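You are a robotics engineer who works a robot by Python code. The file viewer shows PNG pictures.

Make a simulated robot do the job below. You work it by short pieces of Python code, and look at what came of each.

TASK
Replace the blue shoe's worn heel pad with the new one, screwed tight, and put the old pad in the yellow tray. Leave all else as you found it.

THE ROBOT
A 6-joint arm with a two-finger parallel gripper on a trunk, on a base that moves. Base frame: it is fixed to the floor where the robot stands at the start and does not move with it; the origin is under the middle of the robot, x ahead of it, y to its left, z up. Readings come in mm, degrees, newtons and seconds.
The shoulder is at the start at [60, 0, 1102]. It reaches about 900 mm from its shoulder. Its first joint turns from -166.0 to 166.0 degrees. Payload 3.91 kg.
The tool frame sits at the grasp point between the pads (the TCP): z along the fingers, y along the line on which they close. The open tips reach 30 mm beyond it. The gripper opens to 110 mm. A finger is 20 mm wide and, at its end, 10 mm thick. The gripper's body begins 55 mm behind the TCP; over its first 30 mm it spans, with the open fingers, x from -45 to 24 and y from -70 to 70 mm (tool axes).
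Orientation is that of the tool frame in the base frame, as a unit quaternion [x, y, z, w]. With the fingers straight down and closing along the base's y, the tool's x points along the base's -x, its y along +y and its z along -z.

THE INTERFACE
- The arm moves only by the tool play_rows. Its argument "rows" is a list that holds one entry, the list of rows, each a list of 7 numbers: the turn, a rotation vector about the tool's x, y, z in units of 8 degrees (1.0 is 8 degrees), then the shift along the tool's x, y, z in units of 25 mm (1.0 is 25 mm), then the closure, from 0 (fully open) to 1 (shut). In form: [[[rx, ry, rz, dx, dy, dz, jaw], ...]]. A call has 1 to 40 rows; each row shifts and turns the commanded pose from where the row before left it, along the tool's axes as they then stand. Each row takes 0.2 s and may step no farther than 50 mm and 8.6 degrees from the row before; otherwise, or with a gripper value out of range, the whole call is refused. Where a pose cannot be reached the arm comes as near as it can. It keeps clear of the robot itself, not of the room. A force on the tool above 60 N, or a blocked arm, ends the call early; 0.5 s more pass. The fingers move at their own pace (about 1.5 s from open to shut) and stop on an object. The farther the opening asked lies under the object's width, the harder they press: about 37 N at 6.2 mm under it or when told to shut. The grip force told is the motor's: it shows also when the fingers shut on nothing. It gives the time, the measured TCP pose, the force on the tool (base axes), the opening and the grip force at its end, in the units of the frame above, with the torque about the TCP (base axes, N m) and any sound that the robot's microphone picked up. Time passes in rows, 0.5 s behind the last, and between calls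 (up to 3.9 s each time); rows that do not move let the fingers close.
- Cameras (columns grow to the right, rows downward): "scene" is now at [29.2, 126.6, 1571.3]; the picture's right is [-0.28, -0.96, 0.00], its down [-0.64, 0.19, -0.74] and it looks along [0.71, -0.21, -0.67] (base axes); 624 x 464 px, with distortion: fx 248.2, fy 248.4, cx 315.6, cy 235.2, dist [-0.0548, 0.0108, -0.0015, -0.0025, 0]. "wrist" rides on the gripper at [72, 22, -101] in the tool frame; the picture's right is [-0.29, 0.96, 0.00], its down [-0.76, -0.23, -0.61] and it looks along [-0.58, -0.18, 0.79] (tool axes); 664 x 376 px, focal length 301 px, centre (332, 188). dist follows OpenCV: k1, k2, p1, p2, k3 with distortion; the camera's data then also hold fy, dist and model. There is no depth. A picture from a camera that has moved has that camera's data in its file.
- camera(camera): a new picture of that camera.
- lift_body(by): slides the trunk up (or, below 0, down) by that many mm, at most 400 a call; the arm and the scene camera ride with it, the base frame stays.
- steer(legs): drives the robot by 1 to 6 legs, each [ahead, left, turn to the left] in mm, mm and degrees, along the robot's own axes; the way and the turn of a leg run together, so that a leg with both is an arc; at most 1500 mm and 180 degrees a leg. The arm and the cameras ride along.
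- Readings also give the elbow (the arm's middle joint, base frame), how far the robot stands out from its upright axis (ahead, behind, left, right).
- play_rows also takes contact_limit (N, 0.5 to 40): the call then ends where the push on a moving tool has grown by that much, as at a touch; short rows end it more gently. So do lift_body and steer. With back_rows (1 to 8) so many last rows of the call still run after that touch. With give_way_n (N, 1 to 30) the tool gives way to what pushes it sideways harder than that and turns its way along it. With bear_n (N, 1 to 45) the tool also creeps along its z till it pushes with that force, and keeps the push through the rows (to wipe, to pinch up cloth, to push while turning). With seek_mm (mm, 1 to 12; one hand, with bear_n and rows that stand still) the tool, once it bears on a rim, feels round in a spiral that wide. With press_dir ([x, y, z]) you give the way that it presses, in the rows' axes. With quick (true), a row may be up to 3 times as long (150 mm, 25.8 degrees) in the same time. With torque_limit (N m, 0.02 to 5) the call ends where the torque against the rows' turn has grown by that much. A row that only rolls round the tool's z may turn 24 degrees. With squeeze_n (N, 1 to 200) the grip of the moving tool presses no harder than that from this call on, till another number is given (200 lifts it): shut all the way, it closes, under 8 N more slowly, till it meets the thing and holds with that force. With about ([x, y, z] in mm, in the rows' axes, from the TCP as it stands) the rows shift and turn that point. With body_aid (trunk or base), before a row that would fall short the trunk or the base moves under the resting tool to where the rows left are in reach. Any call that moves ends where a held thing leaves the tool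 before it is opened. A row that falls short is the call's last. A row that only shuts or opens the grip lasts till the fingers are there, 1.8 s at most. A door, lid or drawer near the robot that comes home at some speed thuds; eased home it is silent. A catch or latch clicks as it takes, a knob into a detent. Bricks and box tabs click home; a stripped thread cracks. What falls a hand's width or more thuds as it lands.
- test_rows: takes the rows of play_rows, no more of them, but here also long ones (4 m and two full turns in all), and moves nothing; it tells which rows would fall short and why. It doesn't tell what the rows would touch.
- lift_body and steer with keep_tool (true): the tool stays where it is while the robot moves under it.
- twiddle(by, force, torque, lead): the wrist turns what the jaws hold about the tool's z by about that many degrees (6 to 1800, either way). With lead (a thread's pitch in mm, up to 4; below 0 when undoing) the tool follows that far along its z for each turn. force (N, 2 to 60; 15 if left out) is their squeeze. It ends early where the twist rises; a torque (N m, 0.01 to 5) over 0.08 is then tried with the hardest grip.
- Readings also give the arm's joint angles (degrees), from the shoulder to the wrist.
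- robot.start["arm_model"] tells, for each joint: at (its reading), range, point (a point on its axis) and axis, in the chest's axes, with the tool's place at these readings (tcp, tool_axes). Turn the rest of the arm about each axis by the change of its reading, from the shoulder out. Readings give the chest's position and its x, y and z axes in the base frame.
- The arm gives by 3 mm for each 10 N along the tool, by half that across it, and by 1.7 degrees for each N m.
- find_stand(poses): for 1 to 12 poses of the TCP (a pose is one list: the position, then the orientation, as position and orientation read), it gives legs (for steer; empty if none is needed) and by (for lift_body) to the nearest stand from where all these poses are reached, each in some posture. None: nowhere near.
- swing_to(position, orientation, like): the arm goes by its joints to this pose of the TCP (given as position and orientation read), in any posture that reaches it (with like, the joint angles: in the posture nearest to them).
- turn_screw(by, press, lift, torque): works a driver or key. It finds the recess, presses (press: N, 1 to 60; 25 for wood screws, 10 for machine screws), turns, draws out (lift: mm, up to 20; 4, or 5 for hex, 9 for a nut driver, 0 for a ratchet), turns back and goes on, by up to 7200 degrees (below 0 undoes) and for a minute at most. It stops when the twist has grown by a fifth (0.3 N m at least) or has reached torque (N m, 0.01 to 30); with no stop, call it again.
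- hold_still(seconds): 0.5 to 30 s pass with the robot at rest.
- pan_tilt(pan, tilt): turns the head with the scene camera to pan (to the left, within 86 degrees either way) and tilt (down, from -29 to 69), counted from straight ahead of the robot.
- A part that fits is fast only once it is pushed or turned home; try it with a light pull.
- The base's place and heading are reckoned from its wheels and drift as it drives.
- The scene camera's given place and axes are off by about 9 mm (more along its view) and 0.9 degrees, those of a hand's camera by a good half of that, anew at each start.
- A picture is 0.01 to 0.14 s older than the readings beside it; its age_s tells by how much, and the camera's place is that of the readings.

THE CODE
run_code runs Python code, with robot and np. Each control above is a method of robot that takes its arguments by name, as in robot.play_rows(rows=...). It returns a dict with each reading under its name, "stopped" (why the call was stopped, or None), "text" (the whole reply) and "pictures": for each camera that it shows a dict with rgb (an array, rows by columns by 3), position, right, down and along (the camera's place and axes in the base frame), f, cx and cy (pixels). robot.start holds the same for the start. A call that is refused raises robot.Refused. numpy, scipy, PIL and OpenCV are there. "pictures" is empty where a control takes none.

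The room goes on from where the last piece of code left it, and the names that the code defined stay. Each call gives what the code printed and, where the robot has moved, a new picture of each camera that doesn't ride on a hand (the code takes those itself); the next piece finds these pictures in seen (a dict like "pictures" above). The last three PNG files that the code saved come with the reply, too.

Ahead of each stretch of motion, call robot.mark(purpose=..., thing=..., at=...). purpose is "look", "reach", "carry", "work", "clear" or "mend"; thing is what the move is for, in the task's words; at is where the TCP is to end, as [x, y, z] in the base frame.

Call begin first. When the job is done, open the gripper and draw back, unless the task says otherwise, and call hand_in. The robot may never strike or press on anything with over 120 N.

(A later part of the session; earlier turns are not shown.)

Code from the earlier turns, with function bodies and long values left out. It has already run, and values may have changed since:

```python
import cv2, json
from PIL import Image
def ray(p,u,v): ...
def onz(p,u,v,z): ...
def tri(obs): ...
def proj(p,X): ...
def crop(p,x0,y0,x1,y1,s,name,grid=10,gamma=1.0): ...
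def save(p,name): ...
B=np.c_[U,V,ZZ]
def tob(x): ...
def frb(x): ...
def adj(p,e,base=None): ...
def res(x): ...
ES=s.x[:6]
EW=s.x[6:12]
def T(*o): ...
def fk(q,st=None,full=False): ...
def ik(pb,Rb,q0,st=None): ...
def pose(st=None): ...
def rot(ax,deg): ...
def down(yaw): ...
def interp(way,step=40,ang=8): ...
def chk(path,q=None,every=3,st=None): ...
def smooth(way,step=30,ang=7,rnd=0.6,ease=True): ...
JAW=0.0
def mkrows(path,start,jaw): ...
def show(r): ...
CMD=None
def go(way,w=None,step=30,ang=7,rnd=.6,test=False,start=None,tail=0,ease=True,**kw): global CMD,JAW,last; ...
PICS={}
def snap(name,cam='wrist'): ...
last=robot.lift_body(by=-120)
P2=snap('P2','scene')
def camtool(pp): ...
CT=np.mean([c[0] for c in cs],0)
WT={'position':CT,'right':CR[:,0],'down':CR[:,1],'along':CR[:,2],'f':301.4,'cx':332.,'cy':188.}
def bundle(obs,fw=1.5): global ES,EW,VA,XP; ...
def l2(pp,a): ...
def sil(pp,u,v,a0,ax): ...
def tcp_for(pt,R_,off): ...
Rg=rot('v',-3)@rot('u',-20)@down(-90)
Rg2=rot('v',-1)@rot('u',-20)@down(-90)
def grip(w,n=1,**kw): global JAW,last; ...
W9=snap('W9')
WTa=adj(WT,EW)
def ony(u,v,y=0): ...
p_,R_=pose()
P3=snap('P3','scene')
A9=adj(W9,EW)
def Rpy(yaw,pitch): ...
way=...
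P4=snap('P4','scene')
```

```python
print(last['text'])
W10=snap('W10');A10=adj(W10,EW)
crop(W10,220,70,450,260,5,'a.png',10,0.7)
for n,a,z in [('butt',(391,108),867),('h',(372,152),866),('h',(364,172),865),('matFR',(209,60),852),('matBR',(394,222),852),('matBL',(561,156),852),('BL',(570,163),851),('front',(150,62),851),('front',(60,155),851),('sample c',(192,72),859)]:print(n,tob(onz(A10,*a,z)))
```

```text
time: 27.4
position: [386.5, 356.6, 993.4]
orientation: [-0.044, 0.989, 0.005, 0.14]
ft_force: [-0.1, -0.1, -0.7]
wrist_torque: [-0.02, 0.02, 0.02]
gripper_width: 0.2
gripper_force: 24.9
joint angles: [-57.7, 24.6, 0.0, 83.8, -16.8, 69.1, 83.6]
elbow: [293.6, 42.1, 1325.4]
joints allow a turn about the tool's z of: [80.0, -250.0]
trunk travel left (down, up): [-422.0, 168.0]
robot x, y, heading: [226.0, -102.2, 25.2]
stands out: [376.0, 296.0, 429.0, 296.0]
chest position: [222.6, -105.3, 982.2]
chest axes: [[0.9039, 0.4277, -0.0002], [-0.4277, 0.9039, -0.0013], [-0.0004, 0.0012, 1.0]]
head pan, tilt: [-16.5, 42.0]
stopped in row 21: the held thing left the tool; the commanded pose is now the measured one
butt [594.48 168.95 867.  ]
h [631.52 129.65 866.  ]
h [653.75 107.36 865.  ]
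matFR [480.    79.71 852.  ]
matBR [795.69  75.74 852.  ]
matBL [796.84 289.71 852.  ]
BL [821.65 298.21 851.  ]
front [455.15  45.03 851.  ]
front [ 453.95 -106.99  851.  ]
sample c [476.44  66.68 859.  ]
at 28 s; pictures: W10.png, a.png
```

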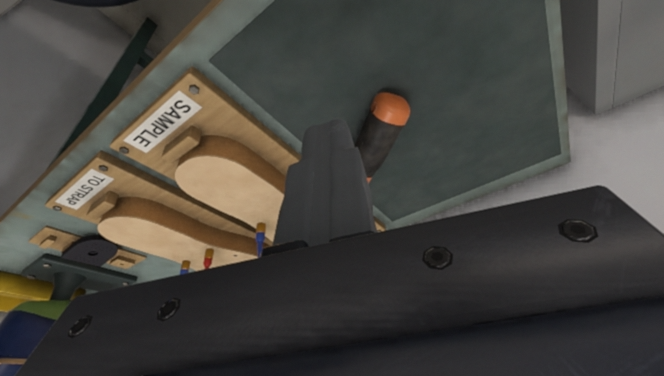

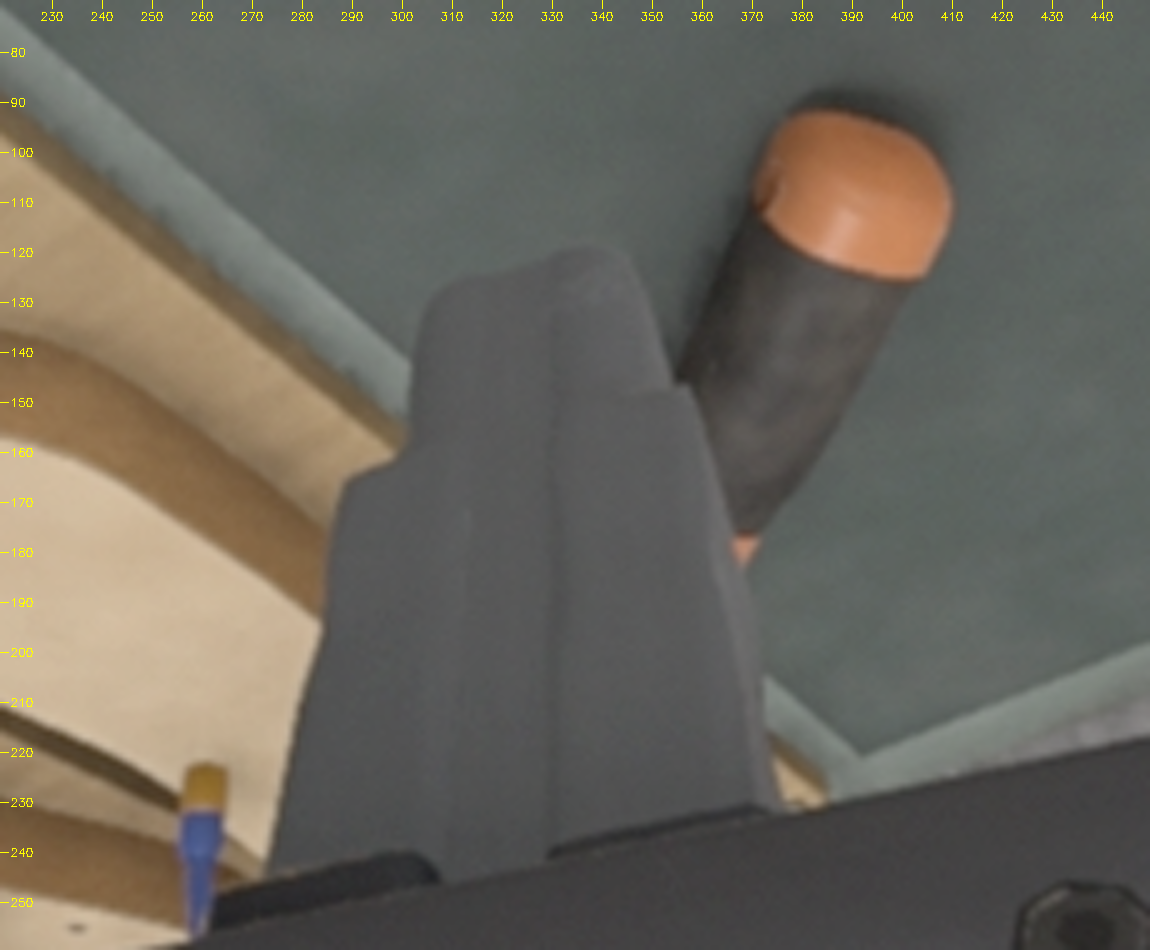

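```python
robot.mark(purpose='mend',thing='screwdriver',at=frb([620,142,884]).tolist())
go([([612,150,945],Rpy(-46,0))],w=56,step=22)
W11=snap('W11');A11=adj(W11,EW);crop(W11,200,0,460,250,4,'a.png',10,0.7)
```

```text
t 29.5 p [611.39 149.98 945.3 ] z [  0.2  -0.1 -57.3] yaw -45.8 F [0.13 0.05 0.7 ] T [-0.   -0.01  0.01] w 55.5 g 0.0 q [-40.2, 39.1, 0.0, 68.9, -0.1, 71.9, 86.6] stop None
{"joints allow a turn about the tool's z of": [80.0, -250.0]}
  err [-0.61 -0.02  0.3 ] [-0.13 -0.19  0.22]
at 29 s; pictures: scene, W11.png, a.png
```

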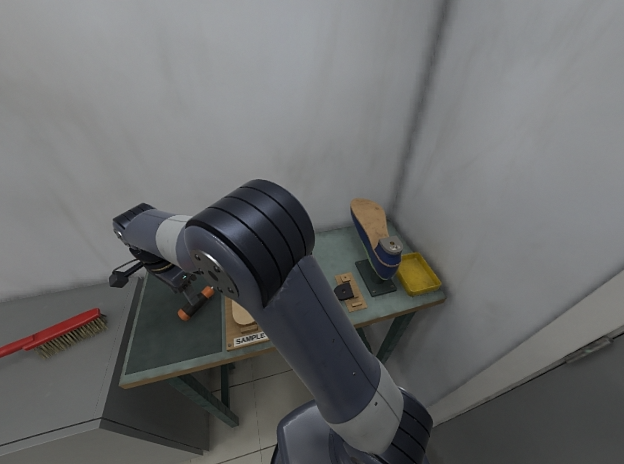

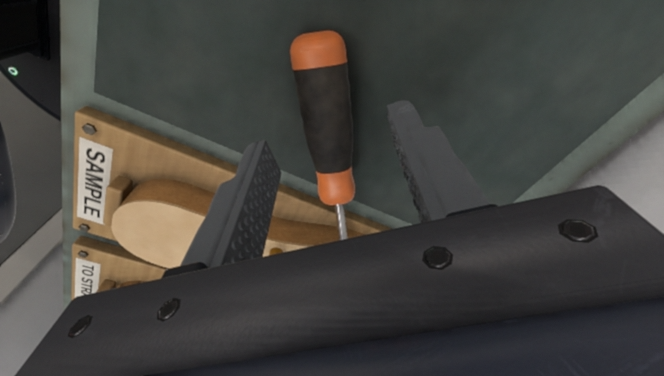

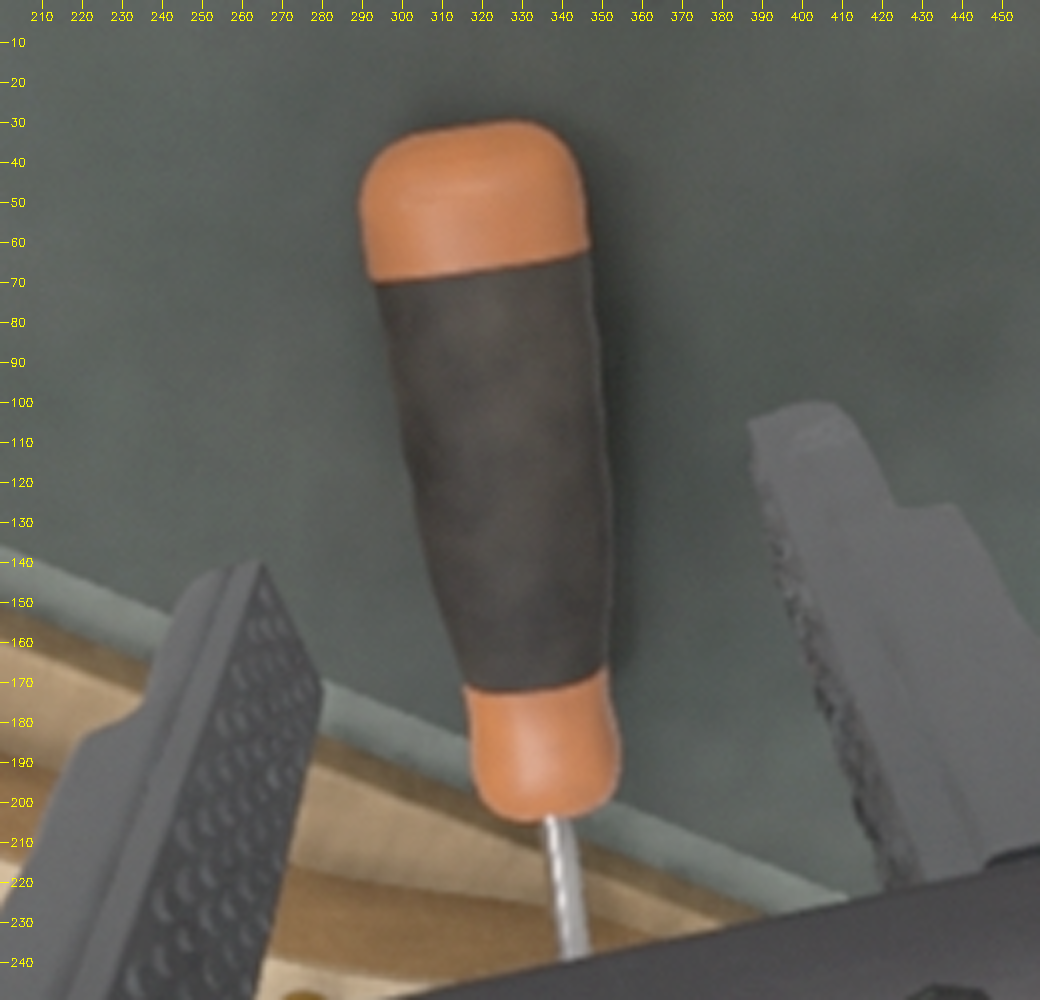

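```python
P5=snap('P5','scene');crop(P5,165,265,275,355,10,'b.png',10,0.7)
S5=adj(P5,ES)
print('butt',T((A10,391,108),(A11,318,52),(S5,183.3,314.7)))
print('ring',T((A11,334,168),(S5,205,295)),'front',T((A11,338,200),(S5,211.5,289)))
```

```text
butt (array([592.83, 168.72, 862.48]), [4.18, 0.73, 4.46])
ring (array([631.89, 111.66, 870.14]), [2.25, 2.25]) front (array([643.9 ,  93.22, 876.23]), [3.15, 3.15])
at 29 s; pictures: P5.png, b.png
```

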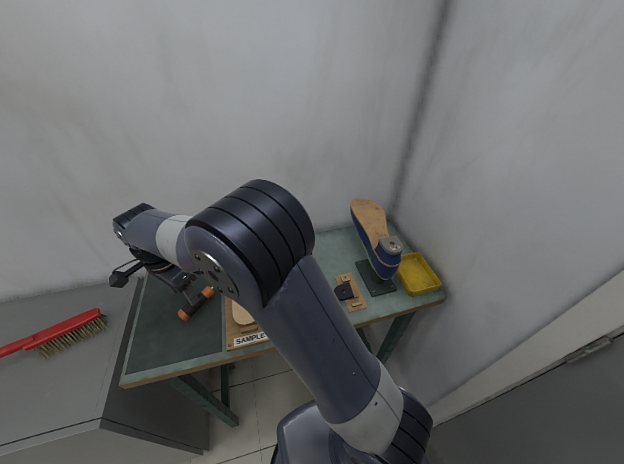

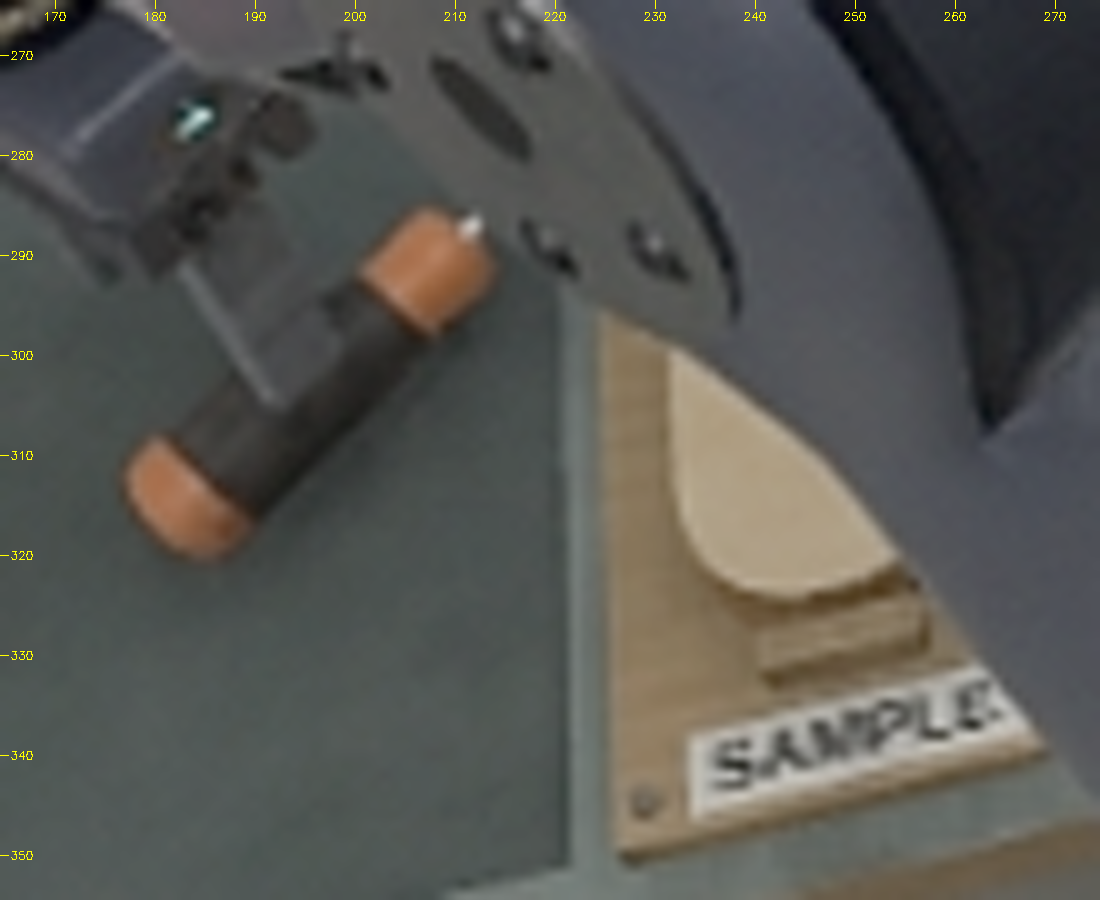

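```python
W11b=snap('W11b');print(np.abs(W11b['rgb'].astype(float)-W11['rgb'])[20:240,280:370].mean())
b0=tob(onz(A11,318,52,866));b1=tob(onz(A11,336,188,878));b2=tob(onz(A11,343,238,885));print(b0,b1,b2)
d=(b2-b0)/np.linalg.norm(b2-b0);yaw=np.degrees(np.arctan2(d[1],d[0]));print(yaw,d)
g=b0+d*38;Rg3=Rpy(yaw,8);tg=g-Rg3[:,2]*(885.5-g[2])/-Rg3[2,2];print(g,tg)
go([(tg-Rg3[:,2]*38,Rg3),(tg,Rg3)],w=50,step=8,ang=4,contact_limit=5)
W12=snap('W12')
```

```text
3.30016835016835
[592.96 170.13 866.  ] [640.2  101.04 878.  ] [664.    66.83 885.  ]
-55.48407156263273 [ 0.56 -0.81  0.15]
[614.25 139.18 871.69] [613.15 140.78 885.5 ]
t 32.4 p [614.62 141.22 886.1 ] z [  4.1  -6.3 -56.8] yaw -55.7 F [ 0.41 -0.08  0.5 ] T [ 0.   -0.01 -0.02] w 49.5 g 0.0 q [-42.4, 43.8, 0.0, 72.5, -8.3, 65.1, 102.2] stop None
{"joints allow a turn about the tool's z of": [70.0, -270.0]}
  err [1.46 0.45 0.6 ] [ 0.28  0.4  -0.24]
at 32 s; pictures: scene, W11b.png, W12.png
```

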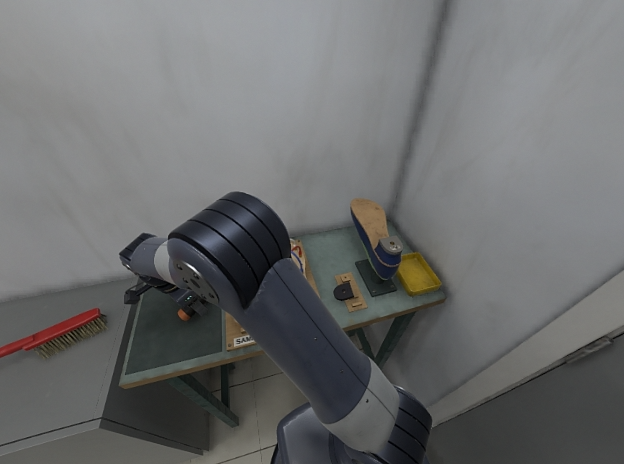

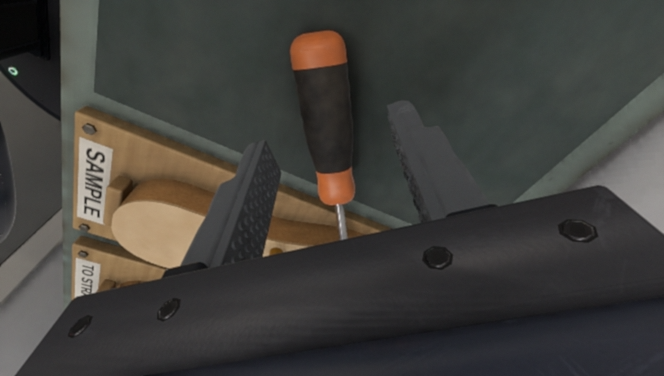

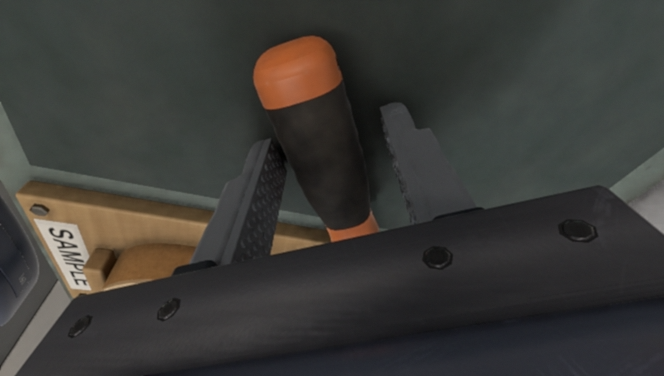

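```python
grip(0)
W13=snap('W13')
def overlay(pp,cam,pts,name,box=None,s=3,gamma=.7):
    im=np.asarray(pp['rgb']).astype(np.uint8);x0,y0,x1,y1=box or (0,0,im.shape[1],im.shape[0])
    im=(255*(im[y0:y1,x0:x1]/255.)**gamma).astype(np.uint8)
    im=cv2.resize(im,None,fx=s,fy=s,interpolation=cv2.INTER_CUBIC)
    for X in pts:
        a=(proj(cam,X)-[x0,y0]+.5)*s;cv2.circle(im,(int(a[0]),int(a[1])),2,(0,255,0),-1)
    Image.fromarray(im).save(name)
overlay(W13,WTa,[(38-s_,0,14) for s_ in range(-14,92,7)],'a.png',(200,0,480,260),4)
```

```text
t 33.1 p [613.59 142.58 884.4 ] z [  4.   -6.6 -56.8] yaw -55.7 F [-0.24 -0.77 -0.5 ] T [ 0.02  0.04 -0.02] w 29.1 g 36.7 q [-42.4, 43.9, 0.0, 72.5, -8.3, 65.2, 102.2] stop None
{'mean force': [0.18, 0.15, 0.07], "joints allow a turn about the tool's z of": [70.0, -270.0]}
at 33 s; pictures: scene, W13.png, a.png
```

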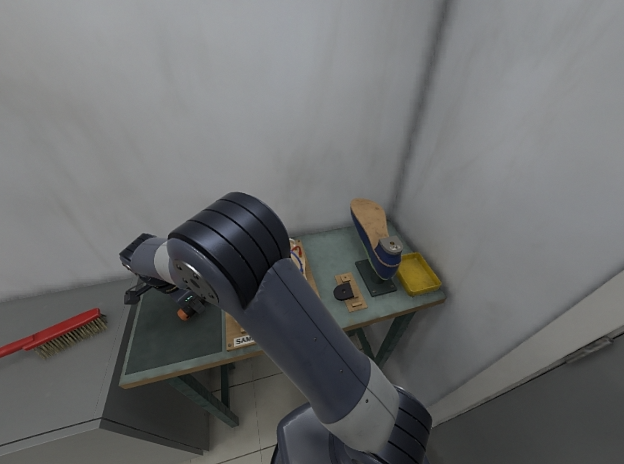

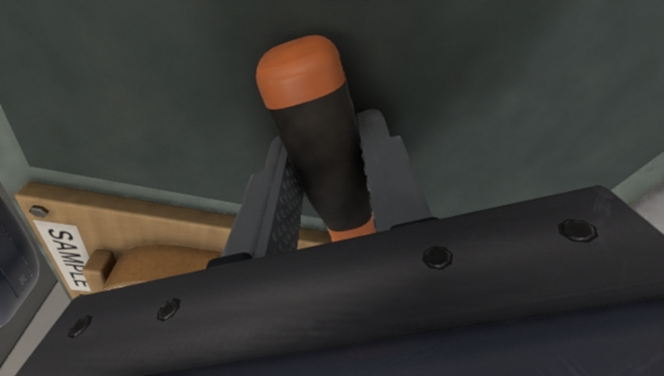

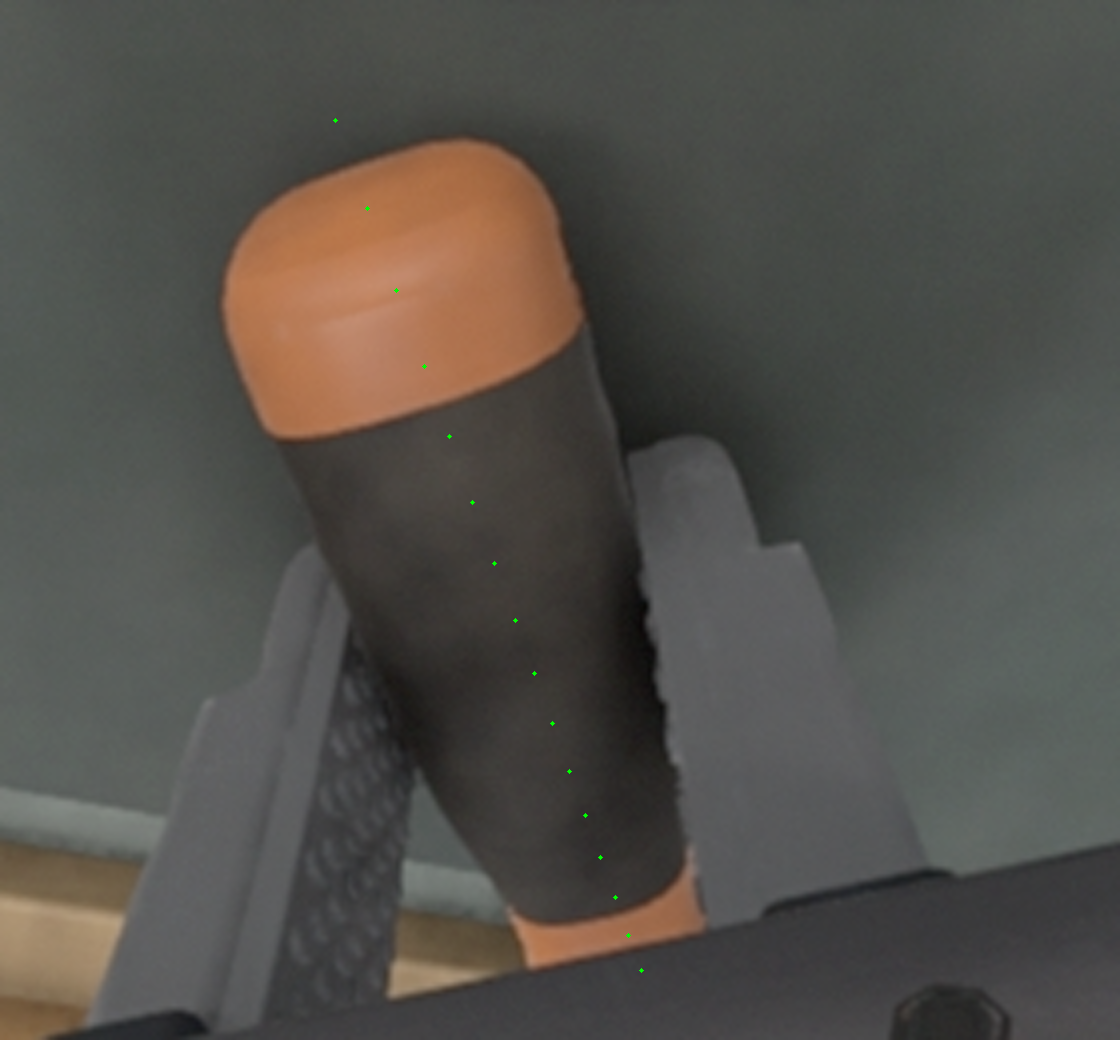

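```python
robot.mark(purpose='carry',thing='screwdriver',at=frb([493,175,882]).tolist())
p_=CMD[0];dh=np.array([d[0],d[1],0])/np.hypot(d[0],d[1])
go([(p_-dh*12+[0,0,6],Rg3),(p_-dh*75+[0,0,10],Rpy(yaw,6)),([520,190,897],Rpy(-15,0)),([493,175,890],Rpy(0,-1.5))],start=CMD,step=16,ang=6)
W14=snap('W14')
if not last['stopped']:
    go([([493,175,879],Rpy(0,-1.5))],start=CMD,step=2.5,contact_limit=3)
W15=snap('W15')
```

```text
t 37.4 p [495.36 175.17 891.  ] z [ -2.    0.1 -57.3] yaw -0.2 F [ 0.76 -0.02 -1.1 ] T [-0.    0.01  0.03] w 29.1 g 37.6 q [-51.5, 35.6, 0.0, 85.3, 1.9, 60.2, 51.1] stop None
{"joints allow a turn about the tool's z of": [120.0, -220.0]}
  err [2.36 0.17 1.  ] [ 0.08  0.48 -0.2 ]
t 39.2 p [495.29 174.55 882.6 ] z [ -2.    0.1 -57.3] yaw -0.2 F [-0.34  0.93 -0.3 ] T [0.03 0.05 0.02] w 29.1 g 36.6 q [-51.5, 36.4, 0.0, 85.9, 2.0, 58.8, 51.1] stop stopped in row 6: the force on the tool changed by as much as was asked; the commanded pose now lies on the row's line, as far along as the tool got
{"joints allow a turn about the tool's z of": [120.0, -220.0], 'stopped in row 6': "the force on the tool changed by as much as was asked; the commanded pose now lies on the row's line, as far along as the tool got"}
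  err [ 2.29 -0.45  3.6 ] [ 0.08  0.48 -0.2 ]
at 39 s; pictures: scene, W14.png, W15.png
```

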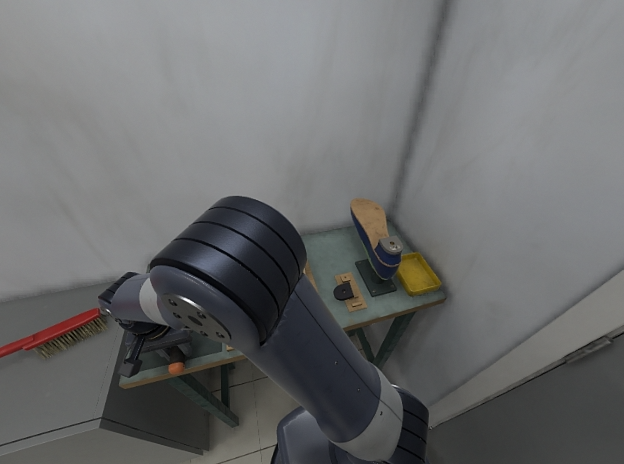

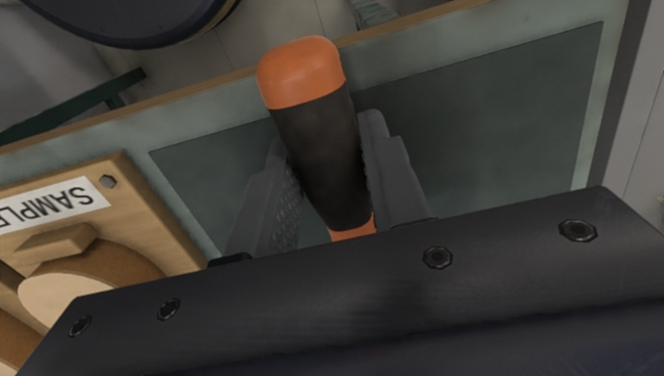

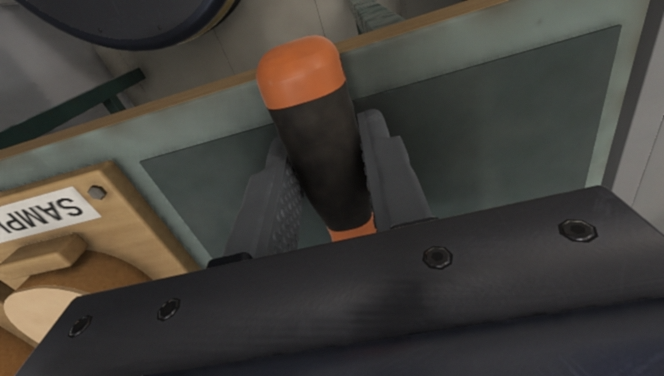

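```python
robot.mark(purpose='reach',thing='screwdriver, from behind',at=frb([482,175,868]).tolist())
grip(50)
st=(np.array([495.3,174.8,882.6]),rot('v',.4)@Rpy(0,-1.5))
way=[([493,175,891],Rpy(0,10)),([485,175,889],Rpy(0,50))]
go(way+[([482,175,869],Rpy(0,88))],start=st,test=True)
go(way,start=st,step=10,ang=7.5)
W16=snap('W16');A16=adj(W16,EW);crop(W16,220,60,480,260,4,'a.png',10,0.7)
```

```text
t 39.9 p [494.61 174.97 883.7 ] z [ -1.9  -0.1 -57.3] yaw -0.2 F [ 0.49  0.1  -1.3 ] T [ 0.01  0.   -0.02] w 49.8 g 0.0 q [-51.6, 36.4, 0.0, 85.9, 1.9, 58.9, 51.3] stop None
{'mean force': [-0.06, 0.22, -0.4], "joints allow a turn about the tool's z of": [120.0, -220.0]}
14 every row is in reach
t 42.0 p [484.58 173.55 889.  ] z [ 44.    0.2 -36.8] yaw 0.0 F [-0.08 -0.18  0.2 ] T [-0.03  0.   -0.02] w 49.8 g 0.0 q [-72.8, 34.8, 0.0, 105.1, -71.9, 50.5, 127.6] stop None
{"joints allow a turn about the tool's z of": [40.0, -300.0]}
  err [-0.42 -1.45  0.  ] [ 0.25 -0.09  0.05]
at 42 s; pictures: scene, W16.png, a.png
```

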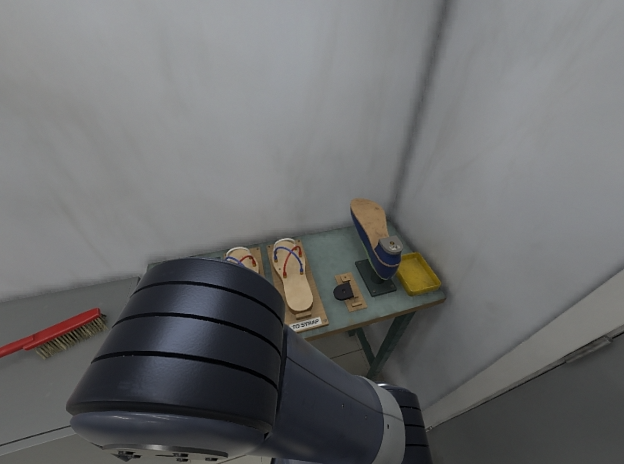

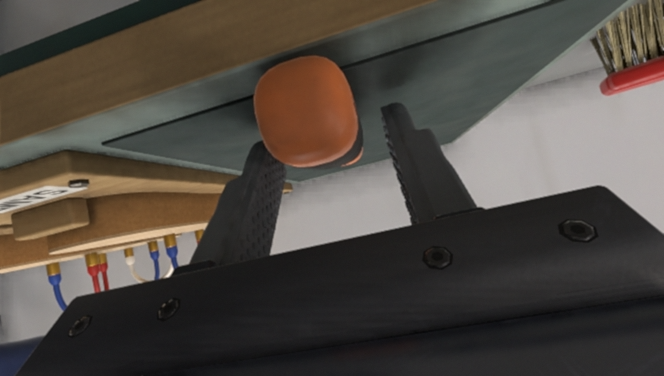

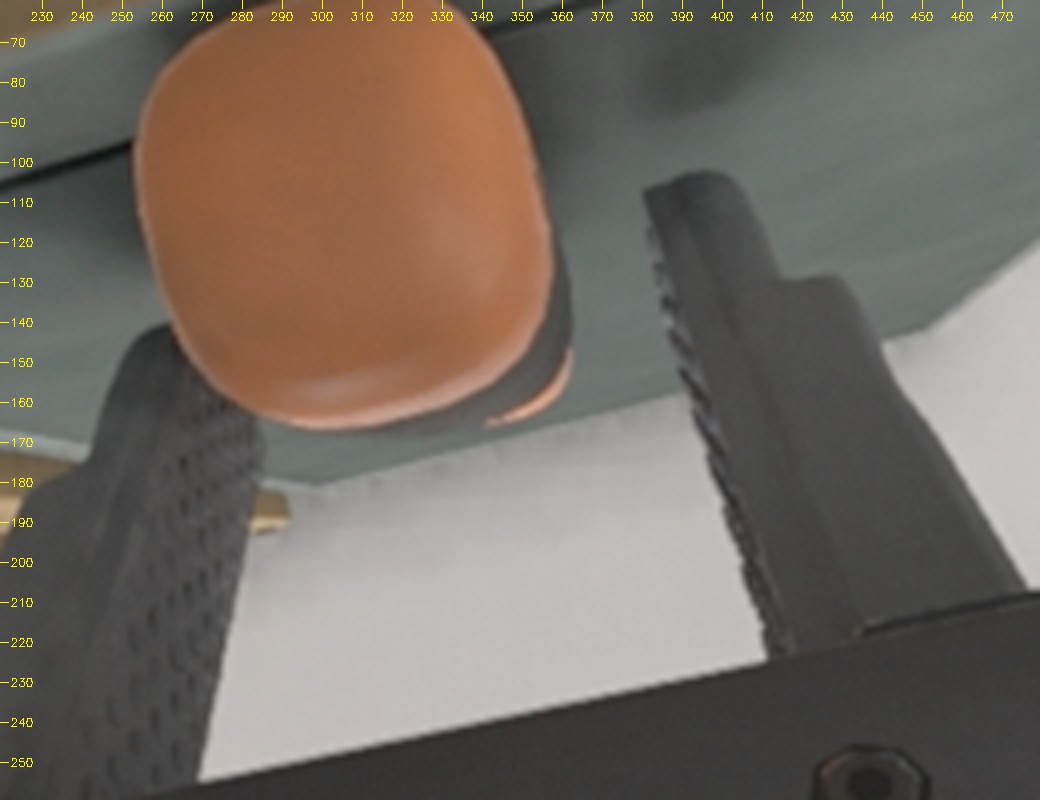

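```python
def onu(pp,a,b,u):
    o,d=ray(pp,a,b);o=tob(o);d=tob(d);return o+d*(u-o[0])/d[0]
print(tob(A16['position']))
im=W16['rgb'].astype(int);m=((im[...,0]-im[...,2]>40)&(im[...,0]>1.6*im[...,1])).astype(np.uint8);m[:,:240]=0;m[:,370:]=0;m[175:]=0;m[:45]=0
cs_,_=cv2.findContours(m,cv2.RETR_EXTERNAL,cv2.CHAIN_APPROX_NONE);c=max(cs_,key=len)[:,0]
for u in (452,457):
    X=np.array([onu(A16,a,b,u) for a,b in c]);print(X.min(0),X.max(0),(X.min(0)+X.max(0))/2)
print('collar top',onu(A16,341,166.3,541),'side',onu(A16,362.7,149,541))
print('barrel top',onu(A16,325,168.5,500),'side',onu(A16,362,138,500))
print('edge',onu(A16,200,92,453),onu(A16,400,25,453))
A15=adj(W15,EW)
print('mat corner',T((A16,104,143.5),(A15,140,161),(adj(W14,EW),149,151)))
print(tob(onz(A15,200,92,851)),tob(onz(A15,450,22,851)))
```

```text
[370.78 192.85 900.06]
[452.  162.5 857.1] [452.   190.27 886.34] [452.   176.38 871.72]
[457.   160.63 854.46] [457.   190.11 885.49] [457.   175.37 869.98]
collar top [541.   171.57 878.47] side [541.   185.88 872.06]
barrel top [500.   169.6  882.83] side [500.   188.39 874.12]
edge [453.   145.99 856.82] [453.   207.09 856.61]
mat corner (array([478.33,  83.84, 851.59]), [0.13, 1.1, 1.05])
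[456.08 130.65 851.  ] [460.09 234.3  851.  ]
at 42 s; pictures: none, as the robot has not moved
```

```python
def camat(ps,wt=None):
    wt=wt or WTa;p_,R_=ps;q=dict(wt)
    q['position']=frb(p_+R_@wt['position'])
    for k in('right','down','along'):q[k]=B@R_@wt[k]
    return q
def snap(name,cam='wrist'):
    pp=dict(robot.camera(camera=cam)['pictures'][cam]);pp['st']=last;pp['cmd']=CMD;PICS[name]=pp;save(pp,name+'.png');return pp
C16=camat(CMD)
X=np.array([onu(C16,a,b,457) for a,b in c]);bc=(X.min(0)+X.max(0))/2;print(bc,onu(C16,341,166.3,541),onu(C16,362.7,149,541))
Re=Rpy(-1.0,87);tg=bc+Re[:,2]*24;print(tg)
go([([483,tg[1],879],Rpy(-.5,70)),(tg,Re)],start=CMD,step=6,ang=6,contact_limit=8)
DOCK=CMD
if not last['stopped']: grip(0)
W17=snap('W17')
```

```text
[457.   176.91 869.32] [541.   173.03 877.77] [541.   187.32 871.28]
[480.96 176.49 868.06]
t 44.0 p [480.14 176.81 868.7 ] z [57.2 -1.4 -2.9] yaw -1.5 F [ 0.84  0.38 -0.1 ] T [-0.05 -0.03 -0.02] w 49.8 g 0.0 q [-80.9, 56.8, 0.0, 103.6, -95.9, 84.8, 160.8] stop None
{"joints allow a turn about the tool's z of": [10.0, -330.0]}
  err [-0.82  0.32  0.64] [ 0.27 -0.08 -0.46]
t 44.7 p [480.51 176.42 868.3 ] z [57.2 -1.4 -2.9] yaw -1.4 F [0.52 0.64 1.6 ] T [ 0.   -0.02 -0.03] w 29.3 g 36.8 q [-80.8, 56.9, 0.0, 103.6, -96.0, 84.8, 160.8] stop None
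{'mean force': [0.3, -0.02, 1.03], "joints allow a turn about the tool's z of": [10.0, -330.0]}
at 45 s; pictures: scene, W17.png
```

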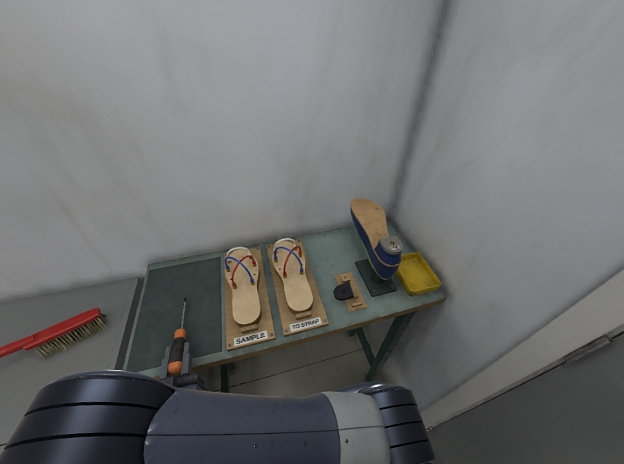

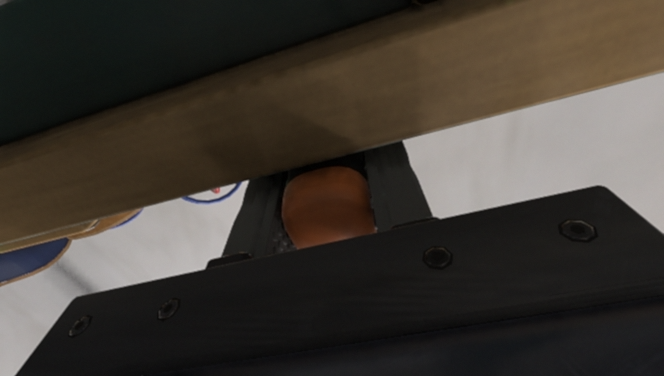

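```python
P6=snap('P6','scene')
crop(np.concatenate([P2['rgb'][235:355,215:335],P6['rgb'][235:355,215:335]],1),0,0,240,120,5,'b.png',0,.8)
robot.mark(purpose='carry',thing="screwdriver to the heel pad's screw",at=frb([548.5,-365.7,1216]).tolist())
way=[([478,176,900],Rpy(-1,86)),([480,165,1000],Rpy(0,60)),([500,60,1130],Rpy(0,25)),([530,-200,1220],Rpy(0,5)),([548.5,-365.7,1216],Rpy(0,0))]
go(way,start=CMD,test=True)
go(way,start=CMD,step=32)
W18=snap('W18');crop(W18,240,0,400,130,7,'a.png',10,0.8)
```

```text
27 every row is in reach
t 50.9 p [ 548.1  -367.49 1214.4 ] z [  0.3   0.3 -57.3] yaw -0.1 F [-0.78  0.47 -1.5 ] T [0.   0.   0.01] w 29.3 g 36.4 q [29.1, 11.8, 0.0, 60.3, 0.4, 107.8, -28.2] stop None
{"joints allow a turn about the tool's z of": [200.0, -140.0]}
  err [-0.4  -1.79 -1.6 ] [ 0.29 -0.3  -0.09]
at 51 s; pictures: scene, b.png, W18.png, a.png
```

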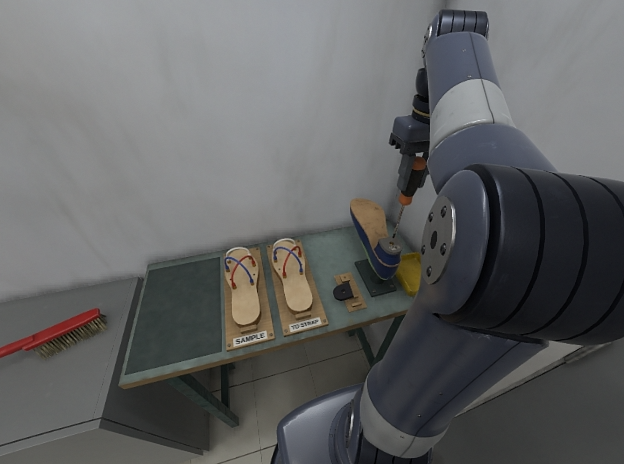

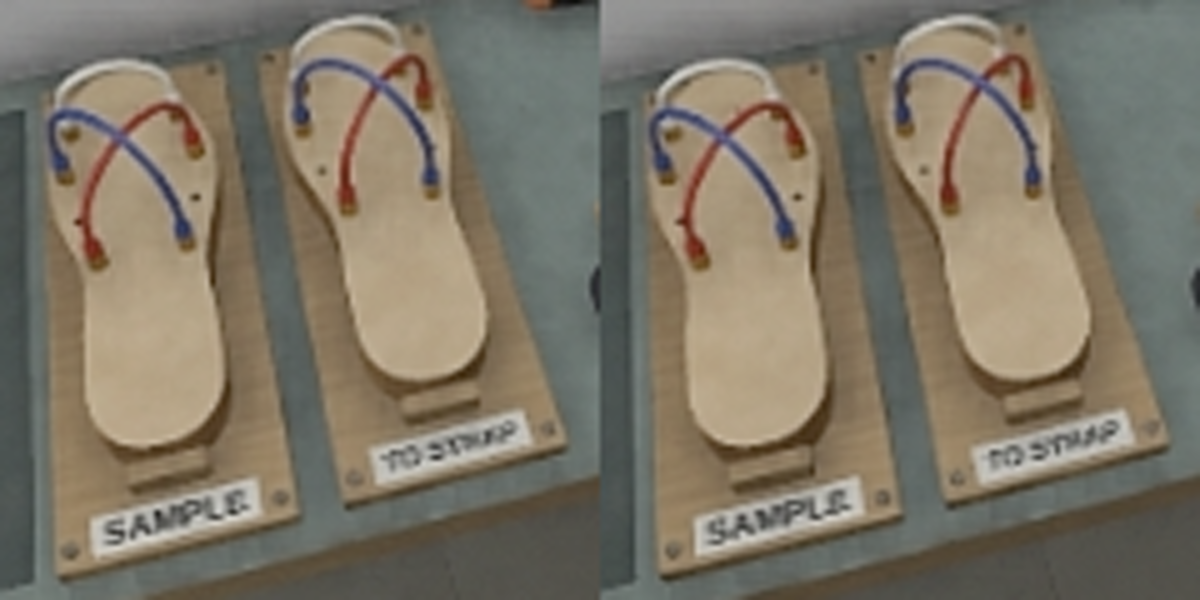

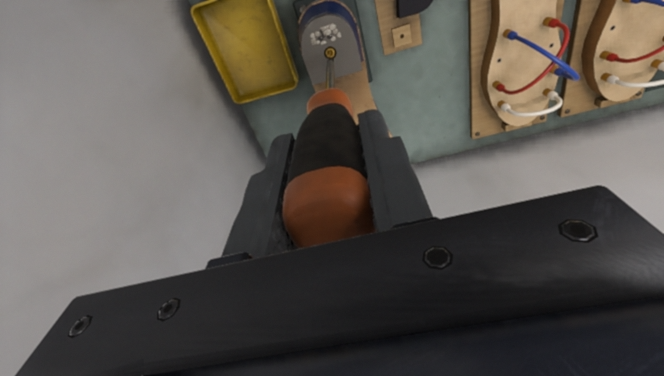

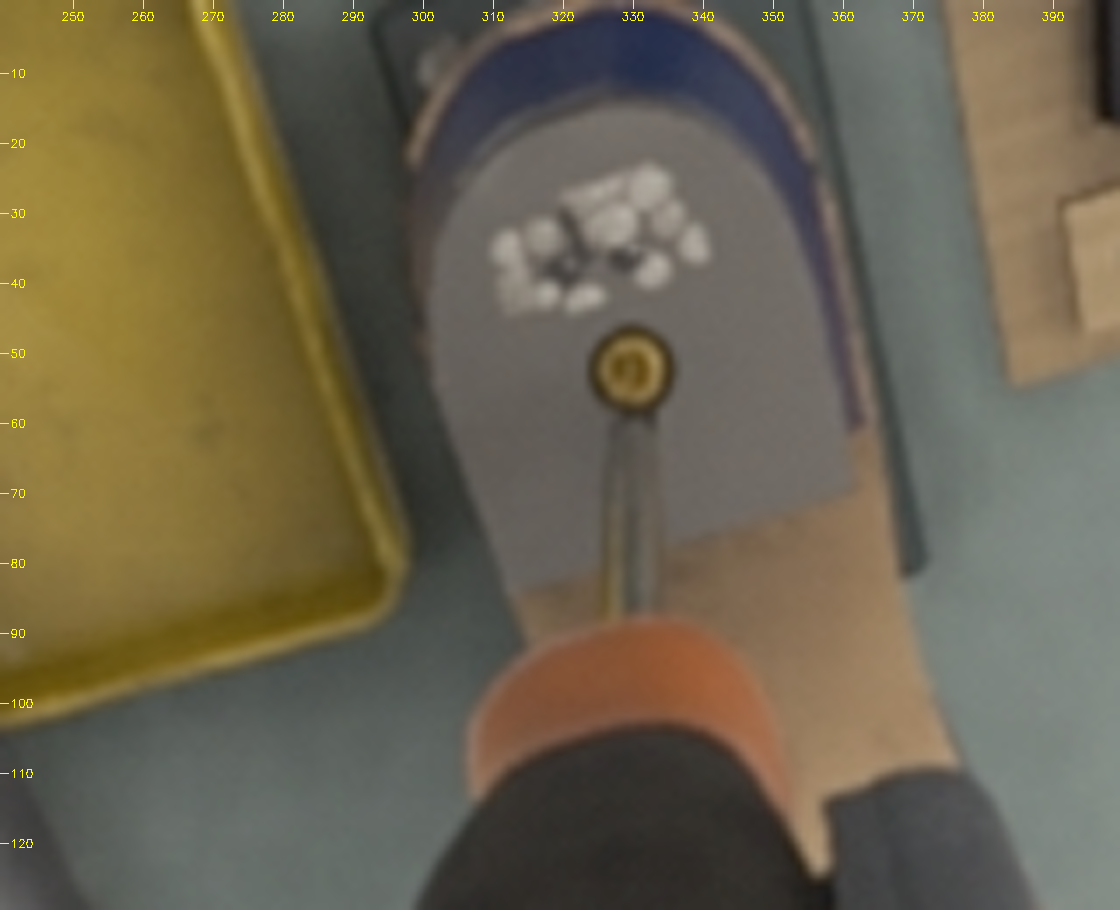

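```python
def avgsnap(name,cam='wrist',n=6):
    ps=[snap(name,cam) for _ in range(n)];pp=ps[0];pp['rgb']=np.mean([x['rgb'].astype(float) for x in ps],0);return pp
W18=avgsnap('W18');P7=avgsnap('P7','scene')
crop(W18,310,35,350,95,18,'a.png',5,0.8);crop(P7,375,190,420,255,16,'b.png',5,0.8)
def ontz(u,v,z):
    o,d=ray(WTa,u,v);return o+d*(z-o[2])/d[2]
for z in (166,171,176):print(ontz(330.2,58.5,z),proj(WTa,(0,0,z)))
print('collar',ontz(329.5,108,60),proj(WTa,(0,0,60)),'butt',proj(WTa,(0,0,-20)))
print('screw',ontz(329.8,52.4,192),tob(onz(adj(W18,EW),329.8,52.4,1023)),tob(onz(camat(CMD),329.8,52.4,1023)))
print('hole',tob(onz(adj(W18,EW),402,36.7,861.5)))
```

```text
[  2.19   0.79 166.  ] [330.06  61.48]
[  0.97   0.43 171.  ] [330.05  59.83]
[ -0.24   0.07 176.  ] [330.04  58.24]
collar [ 4.    0.79 60.  ] [330.27 115.12] butt [330.67 215.  ]
screw [  0.89   0.07 192.  ] [ 550.1  -364.91 1023.  ] [ 547.83 -365.7  1023.  ]
hole [ 597.29 -275.97  861.5 ]
at 51 s; pictures: P7.png, a.png, b.png
```

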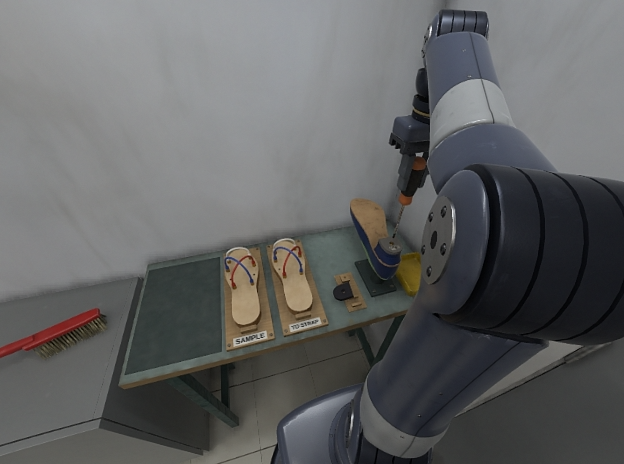

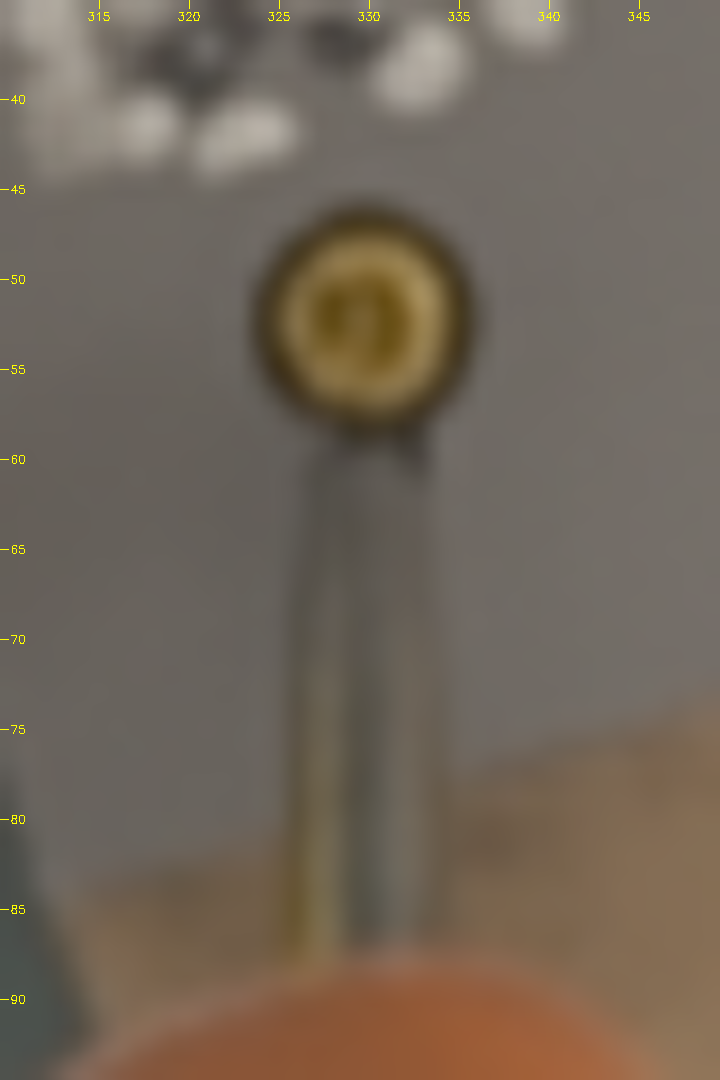

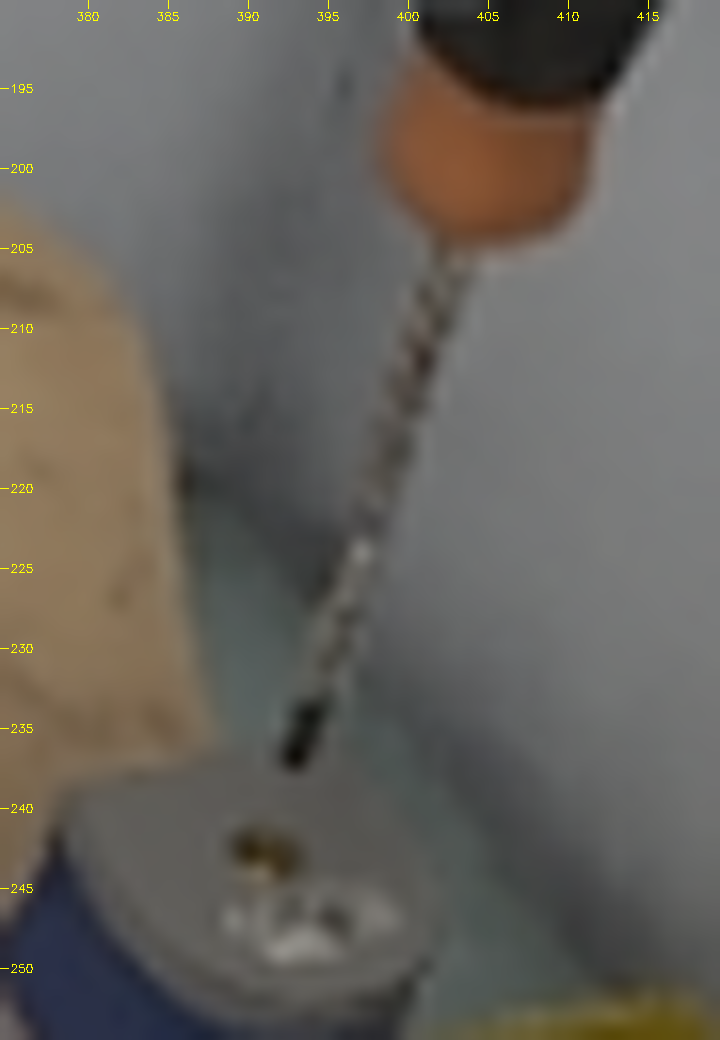

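```python
go([([548,-365.7,1206],Rpy(0,0))],start=CMD,step=5,contact_limit=4)
W19=avgsnap('W19');P8=avgsnap('P8','scene')
crop(W19,310,35,350,95,12,'a.png',5,0.8);crop(P8,375,210,420,255,16,'b.png',5,0.8)
```

```text
t 52.2 p [ 544.22 -366.36 1204.5 ] z [  0.5   0.2 -57.3] yaw -0.3 F [-0.26 -0.32 -0.7 ] T [ 0.02 -0.01  0.04] w 29.3 g 37.3 q [29.3, 10.9, 0.0, 63.0, 0.4, 105.9, -28.5] stop None
{"joints allow a turn about the tool's z of": [200.0, -140.0]}
  err [-3.78 -0.66 -1.5 ] [ 0.24 -0.52 -0.31]
at 52 s; pictures: scene, P8.png, a.png, b.png
```

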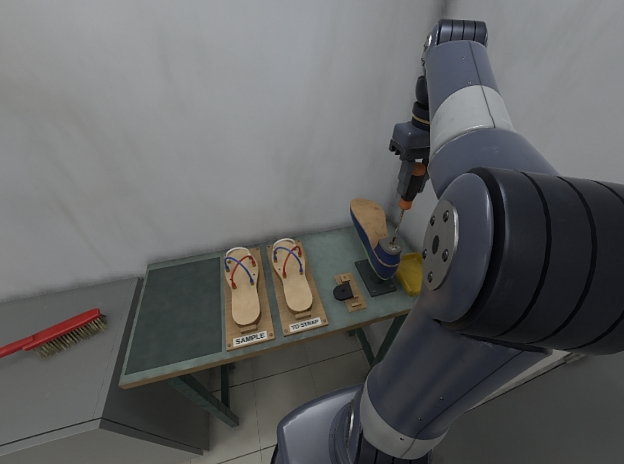

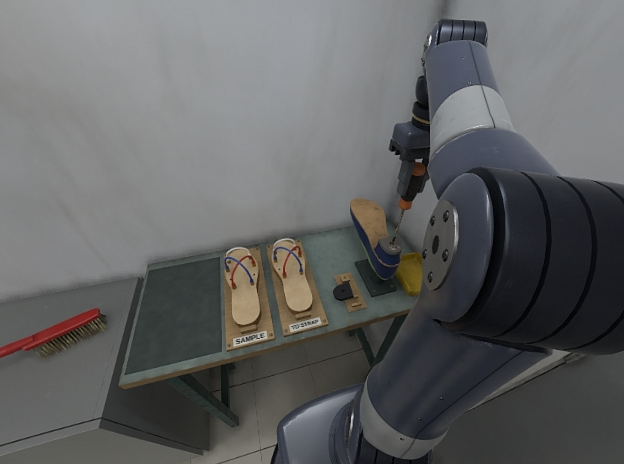

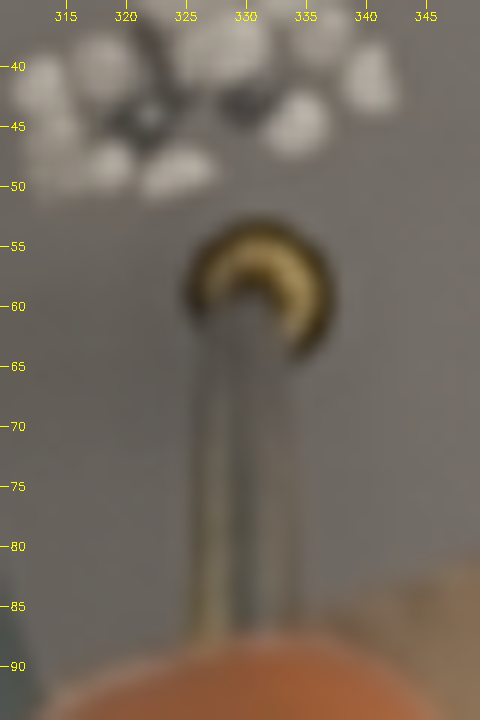

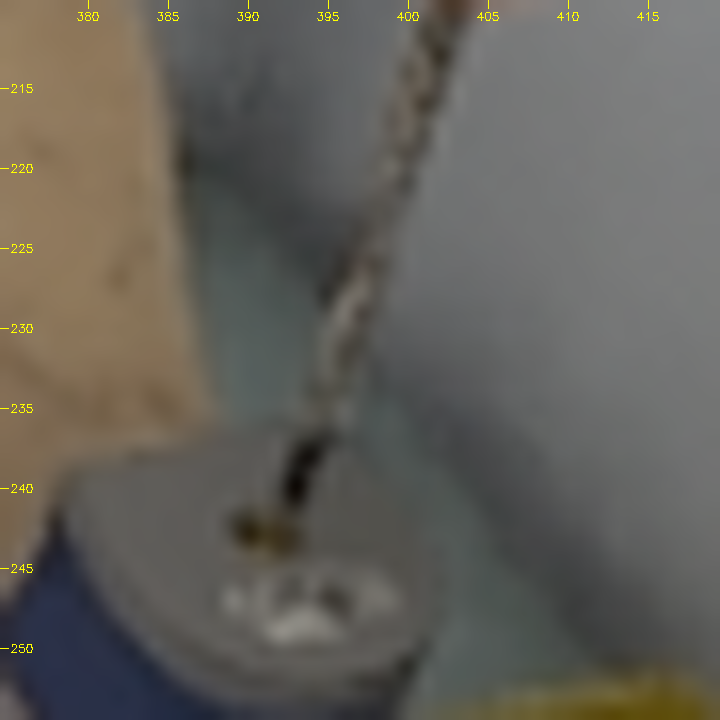

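```python
print(ontz(331.2,58.8,182),ontz(330.1,60,174),ontz(330.1,59,174))
print('plate/hole',tob(onz(adj(W19,EW),331.2,58.8,1023)),tob(W19['position'])-pose()[1]@CT, fk(last['joint angles'])[0], fk(W18['st']['joint angles'],W18['st'])[0])
S8=adj(P8,ES)
print(T((S8,391,243),(adj(W19,EW),331.2,58.8)),T((S8,392.7,241),(adj(W19,EW),330.1,59.7)))
```

```text
[ -2.19   0.39 182.  ] [ -0.88  -0.22 174.  ] [ -0.11   0.01 174.  ]
plate/hole [ 548.98 -365.1  1023.  ] [ 545.72 -366.31 1204.74] [ 545.41 -367.11 1204.51] [ 548.82 -367.5  1214.18]
(array([ 549.03, -365.41, 1021.78]), [0.35, 0.35]) (array([ 546.85, -366.18, 1030.78]), [0.77, 0.77])
at 52 s; pictures: none, as the robot has not moved
```

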